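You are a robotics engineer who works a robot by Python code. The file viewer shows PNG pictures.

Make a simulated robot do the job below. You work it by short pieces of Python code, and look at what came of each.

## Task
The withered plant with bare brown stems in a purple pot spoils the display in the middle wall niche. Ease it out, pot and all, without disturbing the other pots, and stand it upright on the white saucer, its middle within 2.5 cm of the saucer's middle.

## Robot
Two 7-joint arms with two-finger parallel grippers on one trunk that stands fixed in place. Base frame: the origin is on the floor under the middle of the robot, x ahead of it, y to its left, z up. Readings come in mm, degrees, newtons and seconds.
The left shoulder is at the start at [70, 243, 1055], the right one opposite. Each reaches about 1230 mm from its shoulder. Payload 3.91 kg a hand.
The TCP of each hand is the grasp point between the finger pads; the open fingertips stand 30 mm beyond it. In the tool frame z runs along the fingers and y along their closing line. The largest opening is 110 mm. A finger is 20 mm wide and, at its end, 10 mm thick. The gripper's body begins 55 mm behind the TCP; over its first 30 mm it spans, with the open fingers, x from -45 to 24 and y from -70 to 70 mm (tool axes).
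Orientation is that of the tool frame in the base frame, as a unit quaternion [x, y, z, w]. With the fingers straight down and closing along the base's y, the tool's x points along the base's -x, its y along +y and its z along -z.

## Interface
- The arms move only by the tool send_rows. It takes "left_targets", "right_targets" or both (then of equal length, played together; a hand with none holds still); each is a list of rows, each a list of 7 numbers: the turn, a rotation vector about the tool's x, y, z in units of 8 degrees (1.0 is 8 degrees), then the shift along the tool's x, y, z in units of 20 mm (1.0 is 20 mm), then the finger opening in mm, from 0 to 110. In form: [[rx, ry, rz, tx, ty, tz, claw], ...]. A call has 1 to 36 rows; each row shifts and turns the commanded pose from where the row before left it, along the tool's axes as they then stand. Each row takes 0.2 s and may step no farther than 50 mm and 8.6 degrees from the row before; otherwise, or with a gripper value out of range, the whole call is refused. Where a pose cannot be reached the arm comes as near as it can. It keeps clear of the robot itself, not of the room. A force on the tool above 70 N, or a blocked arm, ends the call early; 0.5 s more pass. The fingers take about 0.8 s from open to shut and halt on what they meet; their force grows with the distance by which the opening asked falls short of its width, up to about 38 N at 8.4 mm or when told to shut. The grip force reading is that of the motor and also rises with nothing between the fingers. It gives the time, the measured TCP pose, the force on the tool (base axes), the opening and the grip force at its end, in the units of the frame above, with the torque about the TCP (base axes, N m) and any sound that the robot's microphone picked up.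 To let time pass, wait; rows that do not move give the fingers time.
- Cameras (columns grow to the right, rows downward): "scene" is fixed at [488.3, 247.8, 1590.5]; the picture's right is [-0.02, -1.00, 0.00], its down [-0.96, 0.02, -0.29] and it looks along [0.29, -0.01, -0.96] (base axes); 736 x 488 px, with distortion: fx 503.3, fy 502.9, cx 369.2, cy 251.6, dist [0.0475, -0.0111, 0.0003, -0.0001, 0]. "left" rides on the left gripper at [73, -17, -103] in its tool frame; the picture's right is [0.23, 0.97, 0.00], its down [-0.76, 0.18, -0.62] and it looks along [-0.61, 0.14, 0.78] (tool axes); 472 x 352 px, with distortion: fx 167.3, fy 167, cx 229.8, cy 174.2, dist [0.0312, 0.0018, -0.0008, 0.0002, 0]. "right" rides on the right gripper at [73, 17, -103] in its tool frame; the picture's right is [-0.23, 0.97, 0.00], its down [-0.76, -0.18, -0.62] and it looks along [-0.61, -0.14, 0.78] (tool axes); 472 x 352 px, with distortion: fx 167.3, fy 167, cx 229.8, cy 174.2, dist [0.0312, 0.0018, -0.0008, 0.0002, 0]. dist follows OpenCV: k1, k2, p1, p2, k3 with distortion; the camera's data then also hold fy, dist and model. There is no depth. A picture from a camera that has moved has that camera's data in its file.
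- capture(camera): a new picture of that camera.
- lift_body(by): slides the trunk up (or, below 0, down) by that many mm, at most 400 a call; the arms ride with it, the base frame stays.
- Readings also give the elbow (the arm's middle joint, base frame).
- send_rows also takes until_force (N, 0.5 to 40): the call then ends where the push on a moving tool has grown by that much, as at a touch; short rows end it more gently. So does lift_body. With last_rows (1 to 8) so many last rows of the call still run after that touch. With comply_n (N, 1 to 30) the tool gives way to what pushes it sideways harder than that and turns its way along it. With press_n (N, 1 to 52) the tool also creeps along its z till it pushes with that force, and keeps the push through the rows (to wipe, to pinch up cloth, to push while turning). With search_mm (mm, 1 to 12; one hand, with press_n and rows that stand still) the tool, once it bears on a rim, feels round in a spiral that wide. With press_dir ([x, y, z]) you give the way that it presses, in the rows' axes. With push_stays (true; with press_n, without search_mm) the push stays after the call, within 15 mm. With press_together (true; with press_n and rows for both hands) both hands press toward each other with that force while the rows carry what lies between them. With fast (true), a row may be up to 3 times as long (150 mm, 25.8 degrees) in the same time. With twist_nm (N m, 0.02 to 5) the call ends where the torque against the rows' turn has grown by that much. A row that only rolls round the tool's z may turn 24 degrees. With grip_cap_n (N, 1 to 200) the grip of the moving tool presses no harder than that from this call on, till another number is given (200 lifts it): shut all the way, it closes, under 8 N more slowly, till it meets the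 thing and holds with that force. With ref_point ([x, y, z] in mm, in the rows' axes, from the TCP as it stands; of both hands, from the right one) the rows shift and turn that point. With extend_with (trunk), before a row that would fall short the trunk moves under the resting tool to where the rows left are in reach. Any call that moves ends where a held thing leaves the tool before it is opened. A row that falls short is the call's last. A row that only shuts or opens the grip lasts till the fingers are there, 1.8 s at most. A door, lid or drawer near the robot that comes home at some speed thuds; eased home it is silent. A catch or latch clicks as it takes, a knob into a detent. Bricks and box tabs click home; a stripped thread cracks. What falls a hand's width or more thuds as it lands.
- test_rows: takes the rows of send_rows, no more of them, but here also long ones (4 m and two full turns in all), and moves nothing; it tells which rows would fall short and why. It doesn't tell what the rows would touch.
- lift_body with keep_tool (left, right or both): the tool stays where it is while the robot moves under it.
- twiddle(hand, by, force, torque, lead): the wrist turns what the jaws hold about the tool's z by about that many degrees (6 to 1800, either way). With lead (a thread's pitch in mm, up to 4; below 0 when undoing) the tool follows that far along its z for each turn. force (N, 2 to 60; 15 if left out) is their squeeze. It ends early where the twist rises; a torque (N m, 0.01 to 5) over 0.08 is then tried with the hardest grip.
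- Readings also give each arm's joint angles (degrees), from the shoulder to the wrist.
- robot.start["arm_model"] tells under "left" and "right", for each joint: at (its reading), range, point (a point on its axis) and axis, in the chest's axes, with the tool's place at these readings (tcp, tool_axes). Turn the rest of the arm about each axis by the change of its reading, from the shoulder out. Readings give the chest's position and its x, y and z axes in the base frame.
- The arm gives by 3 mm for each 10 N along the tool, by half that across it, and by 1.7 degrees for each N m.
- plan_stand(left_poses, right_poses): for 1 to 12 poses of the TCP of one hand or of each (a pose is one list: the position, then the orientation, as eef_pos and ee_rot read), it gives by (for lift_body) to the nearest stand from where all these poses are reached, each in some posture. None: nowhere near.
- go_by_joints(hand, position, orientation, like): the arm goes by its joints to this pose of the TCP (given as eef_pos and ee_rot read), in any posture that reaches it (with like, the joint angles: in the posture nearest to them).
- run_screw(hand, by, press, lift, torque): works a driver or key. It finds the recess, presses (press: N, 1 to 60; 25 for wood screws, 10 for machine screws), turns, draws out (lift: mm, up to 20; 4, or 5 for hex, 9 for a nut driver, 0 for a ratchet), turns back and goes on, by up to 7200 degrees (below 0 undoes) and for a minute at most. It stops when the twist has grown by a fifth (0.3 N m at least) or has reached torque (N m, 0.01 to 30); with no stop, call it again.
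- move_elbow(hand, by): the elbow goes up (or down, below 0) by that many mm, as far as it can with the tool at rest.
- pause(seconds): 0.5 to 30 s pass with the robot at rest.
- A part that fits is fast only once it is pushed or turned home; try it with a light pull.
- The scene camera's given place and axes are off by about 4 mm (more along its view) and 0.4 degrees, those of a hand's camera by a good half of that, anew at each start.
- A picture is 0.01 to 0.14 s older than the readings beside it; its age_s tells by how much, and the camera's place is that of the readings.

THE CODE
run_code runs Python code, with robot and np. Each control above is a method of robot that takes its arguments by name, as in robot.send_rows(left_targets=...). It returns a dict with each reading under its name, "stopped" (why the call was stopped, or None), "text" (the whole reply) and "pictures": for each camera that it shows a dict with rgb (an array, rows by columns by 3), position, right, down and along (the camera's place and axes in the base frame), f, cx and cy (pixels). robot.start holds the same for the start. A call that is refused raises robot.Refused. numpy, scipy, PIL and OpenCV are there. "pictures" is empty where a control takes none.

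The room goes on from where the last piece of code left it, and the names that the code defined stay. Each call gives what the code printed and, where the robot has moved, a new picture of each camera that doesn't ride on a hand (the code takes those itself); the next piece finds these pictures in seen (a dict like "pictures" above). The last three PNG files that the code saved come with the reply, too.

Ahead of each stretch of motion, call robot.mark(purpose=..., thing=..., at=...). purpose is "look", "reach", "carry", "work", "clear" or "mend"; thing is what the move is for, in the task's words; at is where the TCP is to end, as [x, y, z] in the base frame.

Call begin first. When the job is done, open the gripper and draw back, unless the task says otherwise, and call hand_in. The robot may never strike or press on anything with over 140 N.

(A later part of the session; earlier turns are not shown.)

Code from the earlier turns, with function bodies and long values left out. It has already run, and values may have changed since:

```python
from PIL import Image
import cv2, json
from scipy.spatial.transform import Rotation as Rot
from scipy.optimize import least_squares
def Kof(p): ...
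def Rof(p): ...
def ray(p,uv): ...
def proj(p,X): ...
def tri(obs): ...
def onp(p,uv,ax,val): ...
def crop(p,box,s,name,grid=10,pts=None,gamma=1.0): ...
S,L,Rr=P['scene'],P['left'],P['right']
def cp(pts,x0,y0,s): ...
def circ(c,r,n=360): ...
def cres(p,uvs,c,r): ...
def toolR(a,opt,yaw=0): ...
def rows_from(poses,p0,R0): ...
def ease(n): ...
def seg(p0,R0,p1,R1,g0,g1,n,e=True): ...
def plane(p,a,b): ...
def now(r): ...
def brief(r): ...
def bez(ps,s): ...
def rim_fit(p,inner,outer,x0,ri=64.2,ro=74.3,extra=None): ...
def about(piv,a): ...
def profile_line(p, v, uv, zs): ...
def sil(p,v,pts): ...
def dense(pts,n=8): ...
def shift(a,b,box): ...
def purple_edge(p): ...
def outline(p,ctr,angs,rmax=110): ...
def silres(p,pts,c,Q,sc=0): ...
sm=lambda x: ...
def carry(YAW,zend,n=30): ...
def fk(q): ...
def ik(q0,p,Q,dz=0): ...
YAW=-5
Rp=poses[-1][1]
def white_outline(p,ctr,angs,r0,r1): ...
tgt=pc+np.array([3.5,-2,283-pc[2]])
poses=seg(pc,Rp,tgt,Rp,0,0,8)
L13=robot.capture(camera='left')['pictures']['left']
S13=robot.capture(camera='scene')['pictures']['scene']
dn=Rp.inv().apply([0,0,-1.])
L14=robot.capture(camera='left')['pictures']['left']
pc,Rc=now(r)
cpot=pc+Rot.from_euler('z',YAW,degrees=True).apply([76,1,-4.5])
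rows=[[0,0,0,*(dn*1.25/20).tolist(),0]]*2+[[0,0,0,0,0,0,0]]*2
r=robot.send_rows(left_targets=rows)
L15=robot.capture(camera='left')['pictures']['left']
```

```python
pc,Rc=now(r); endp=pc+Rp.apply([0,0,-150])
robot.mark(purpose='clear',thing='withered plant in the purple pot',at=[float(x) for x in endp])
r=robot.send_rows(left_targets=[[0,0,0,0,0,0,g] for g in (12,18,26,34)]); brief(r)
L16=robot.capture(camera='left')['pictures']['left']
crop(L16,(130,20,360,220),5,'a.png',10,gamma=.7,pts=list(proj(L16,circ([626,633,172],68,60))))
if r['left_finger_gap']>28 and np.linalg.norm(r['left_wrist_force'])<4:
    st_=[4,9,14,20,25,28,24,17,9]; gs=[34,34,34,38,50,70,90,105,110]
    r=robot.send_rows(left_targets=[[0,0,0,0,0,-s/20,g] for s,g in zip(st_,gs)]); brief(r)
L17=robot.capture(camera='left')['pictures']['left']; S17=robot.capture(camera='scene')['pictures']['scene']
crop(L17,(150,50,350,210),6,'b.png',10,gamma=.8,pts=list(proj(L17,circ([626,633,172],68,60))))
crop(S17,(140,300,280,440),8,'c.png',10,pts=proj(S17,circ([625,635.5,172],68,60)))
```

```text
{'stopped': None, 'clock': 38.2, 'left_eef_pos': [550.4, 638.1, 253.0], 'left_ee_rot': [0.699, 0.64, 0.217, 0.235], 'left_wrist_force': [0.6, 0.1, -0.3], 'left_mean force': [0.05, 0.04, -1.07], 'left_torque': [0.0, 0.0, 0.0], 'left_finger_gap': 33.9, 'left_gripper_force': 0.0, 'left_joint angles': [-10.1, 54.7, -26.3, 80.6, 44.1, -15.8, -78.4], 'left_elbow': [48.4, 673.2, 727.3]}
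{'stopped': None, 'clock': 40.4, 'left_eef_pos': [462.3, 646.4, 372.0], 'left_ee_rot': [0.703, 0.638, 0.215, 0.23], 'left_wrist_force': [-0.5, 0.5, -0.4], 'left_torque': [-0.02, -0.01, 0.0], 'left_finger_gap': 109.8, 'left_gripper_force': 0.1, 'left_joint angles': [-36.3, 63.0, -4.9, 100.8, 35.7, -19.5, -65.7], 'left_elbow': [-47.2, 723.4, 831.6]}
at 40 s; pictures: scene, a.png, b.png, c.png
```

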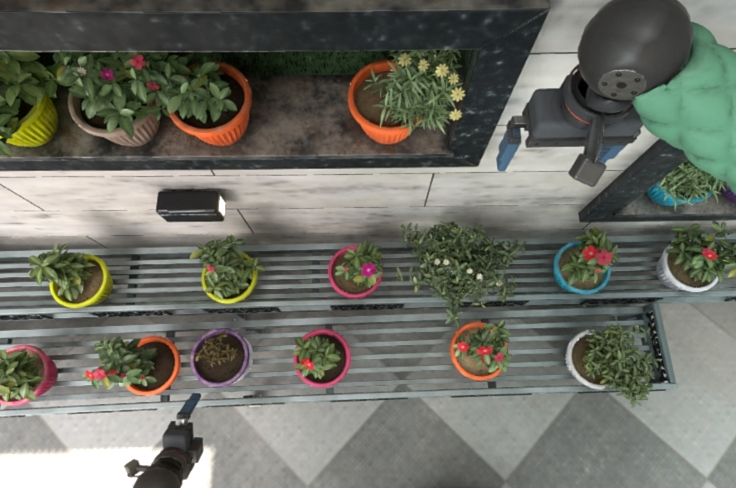

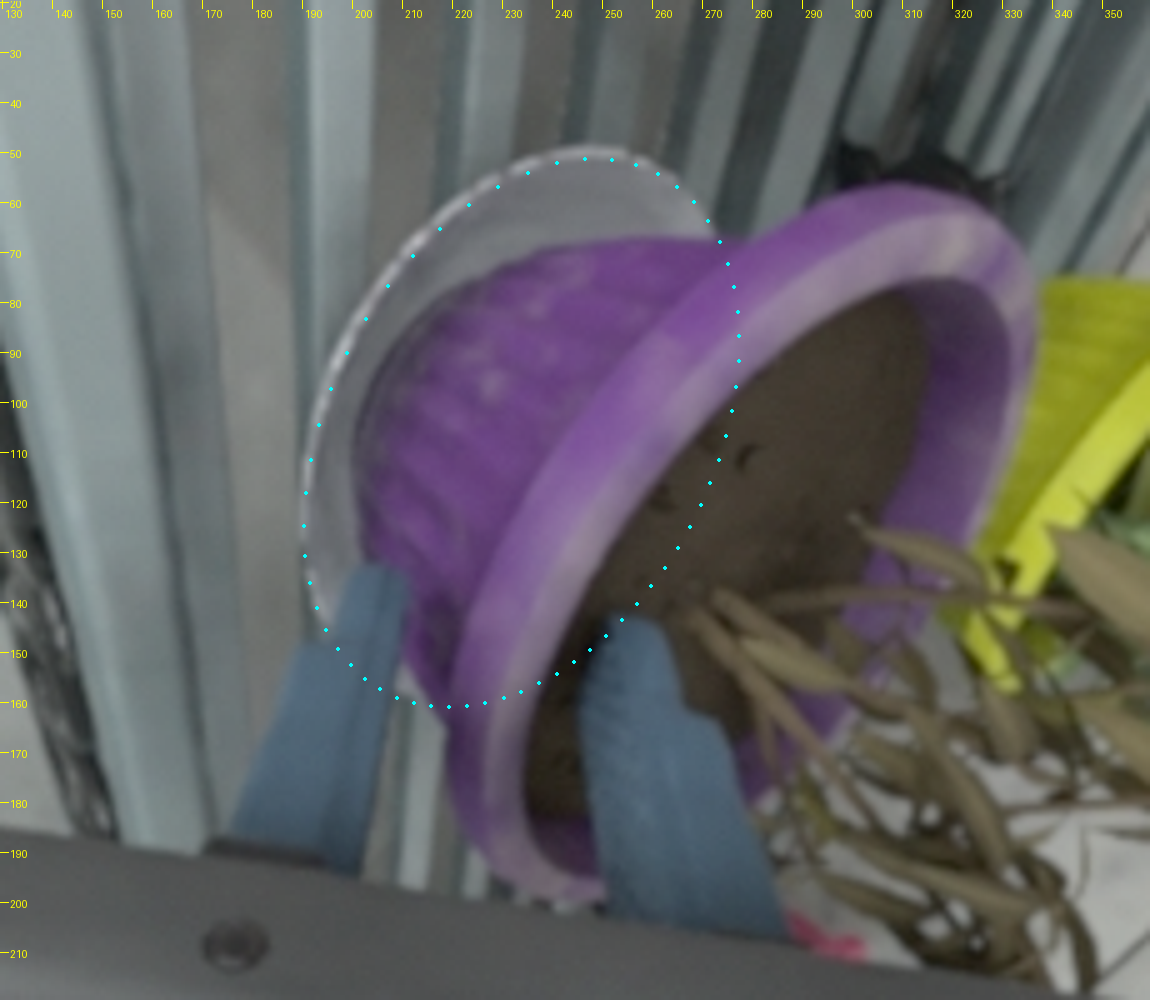

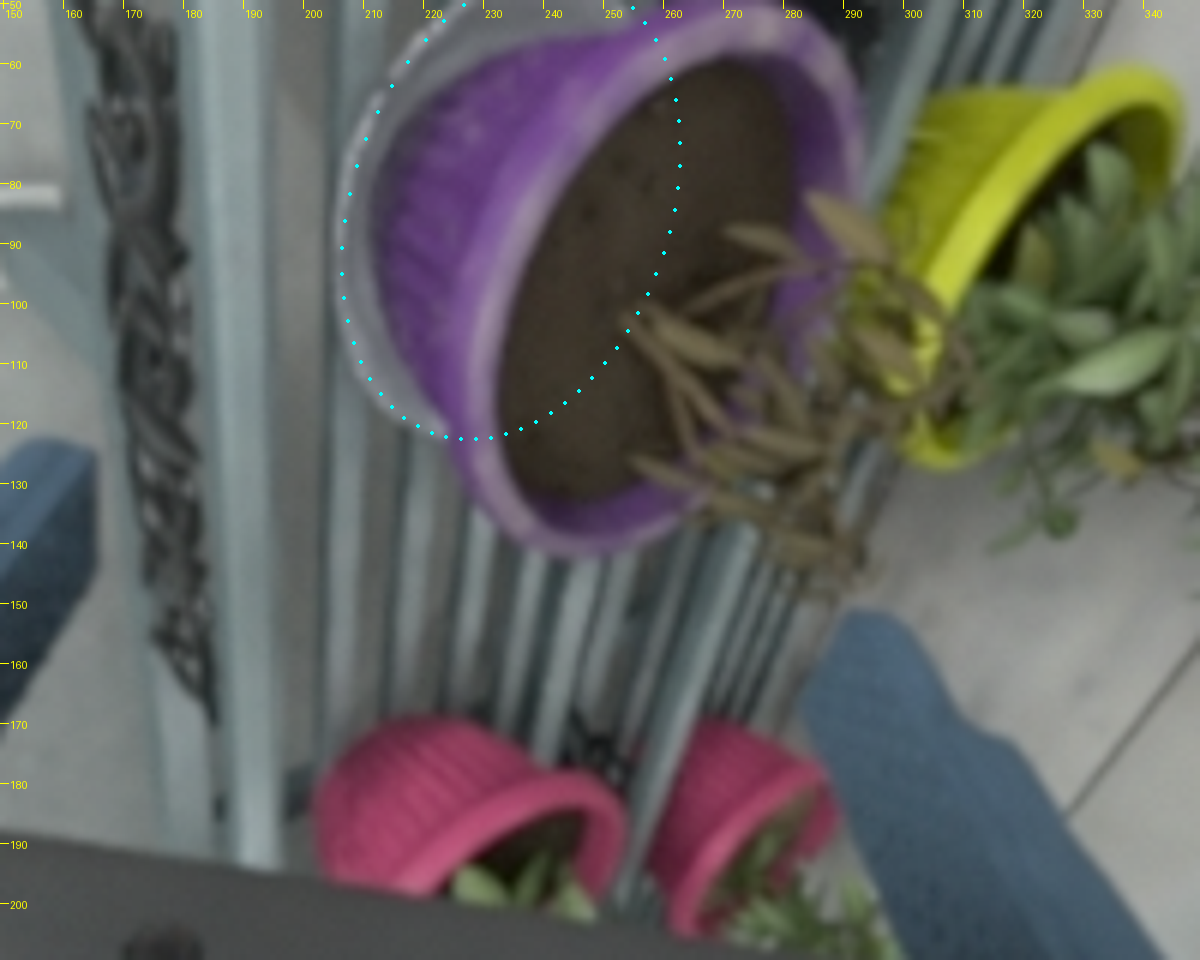

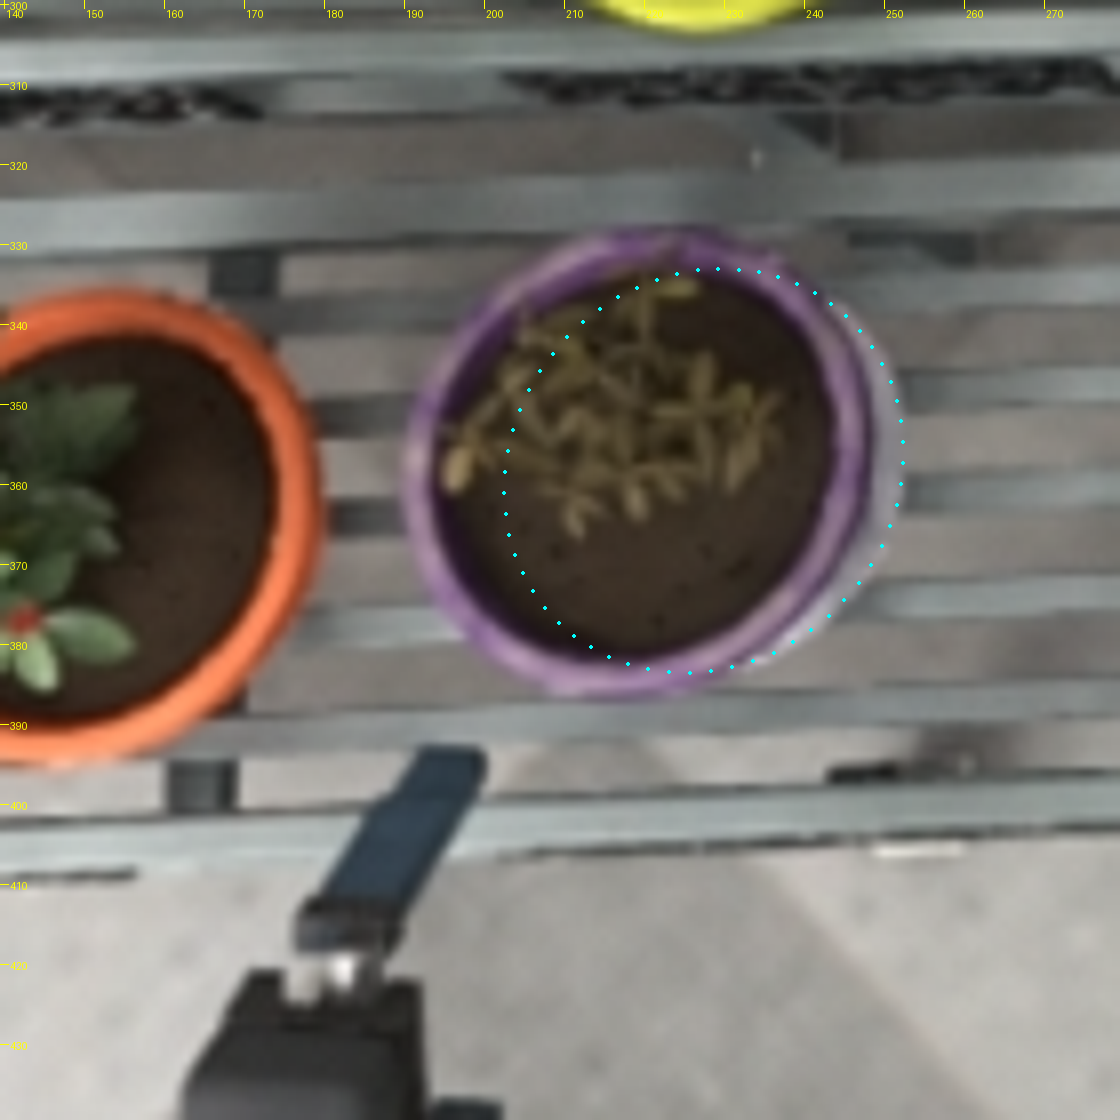

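```python
so17=cp([(402,470),(420,380),(490,285),(580,238),(660,226),(770,262),(850,350),(867,440),(835,570),(740,670),(620,700),(510,675),(430,590)],140,300,8)
o=least_squares(lambda v: cres(S17,so17,np.r_[v[:2],248.],v[2]),[625,635,74]); print('pot rim',o.x.round(1),'offset from saucer',(o.x[:2]-[625,635.5]).round(1))
d=np.abs(cv2.GaussianBlur(S17['rgb'].astype(np.float32),(0,0),1)-cv2.GaussianBlur(S['rgb'].astype(np.float32),(0,0),1)).max(2)
Image.fromarray(np.vstack([S17['rgb'],np.repeat(np.clip(d*4,0,255).astype(np.uint8)[...,None],3,2)])).save('a.png')
```

```text
pot rim [620.9 637.4  75.7] offset from saucer [-4.1  1.9]
at 40 s; pictures: a.png
```

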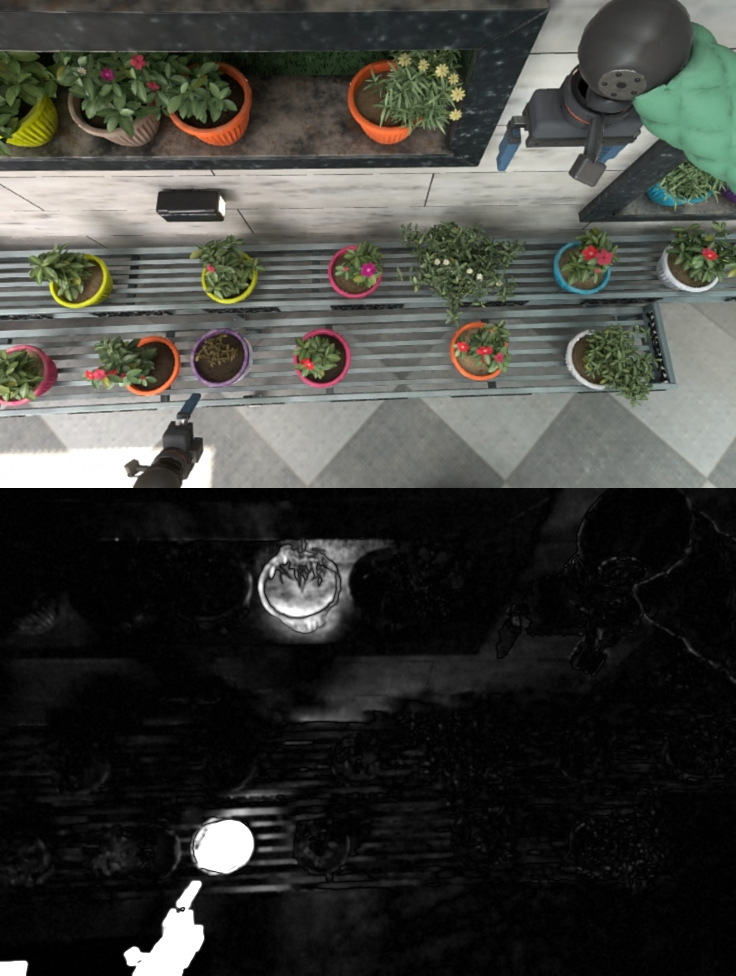

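Request:
hand_in()

```text
Handed in.
```

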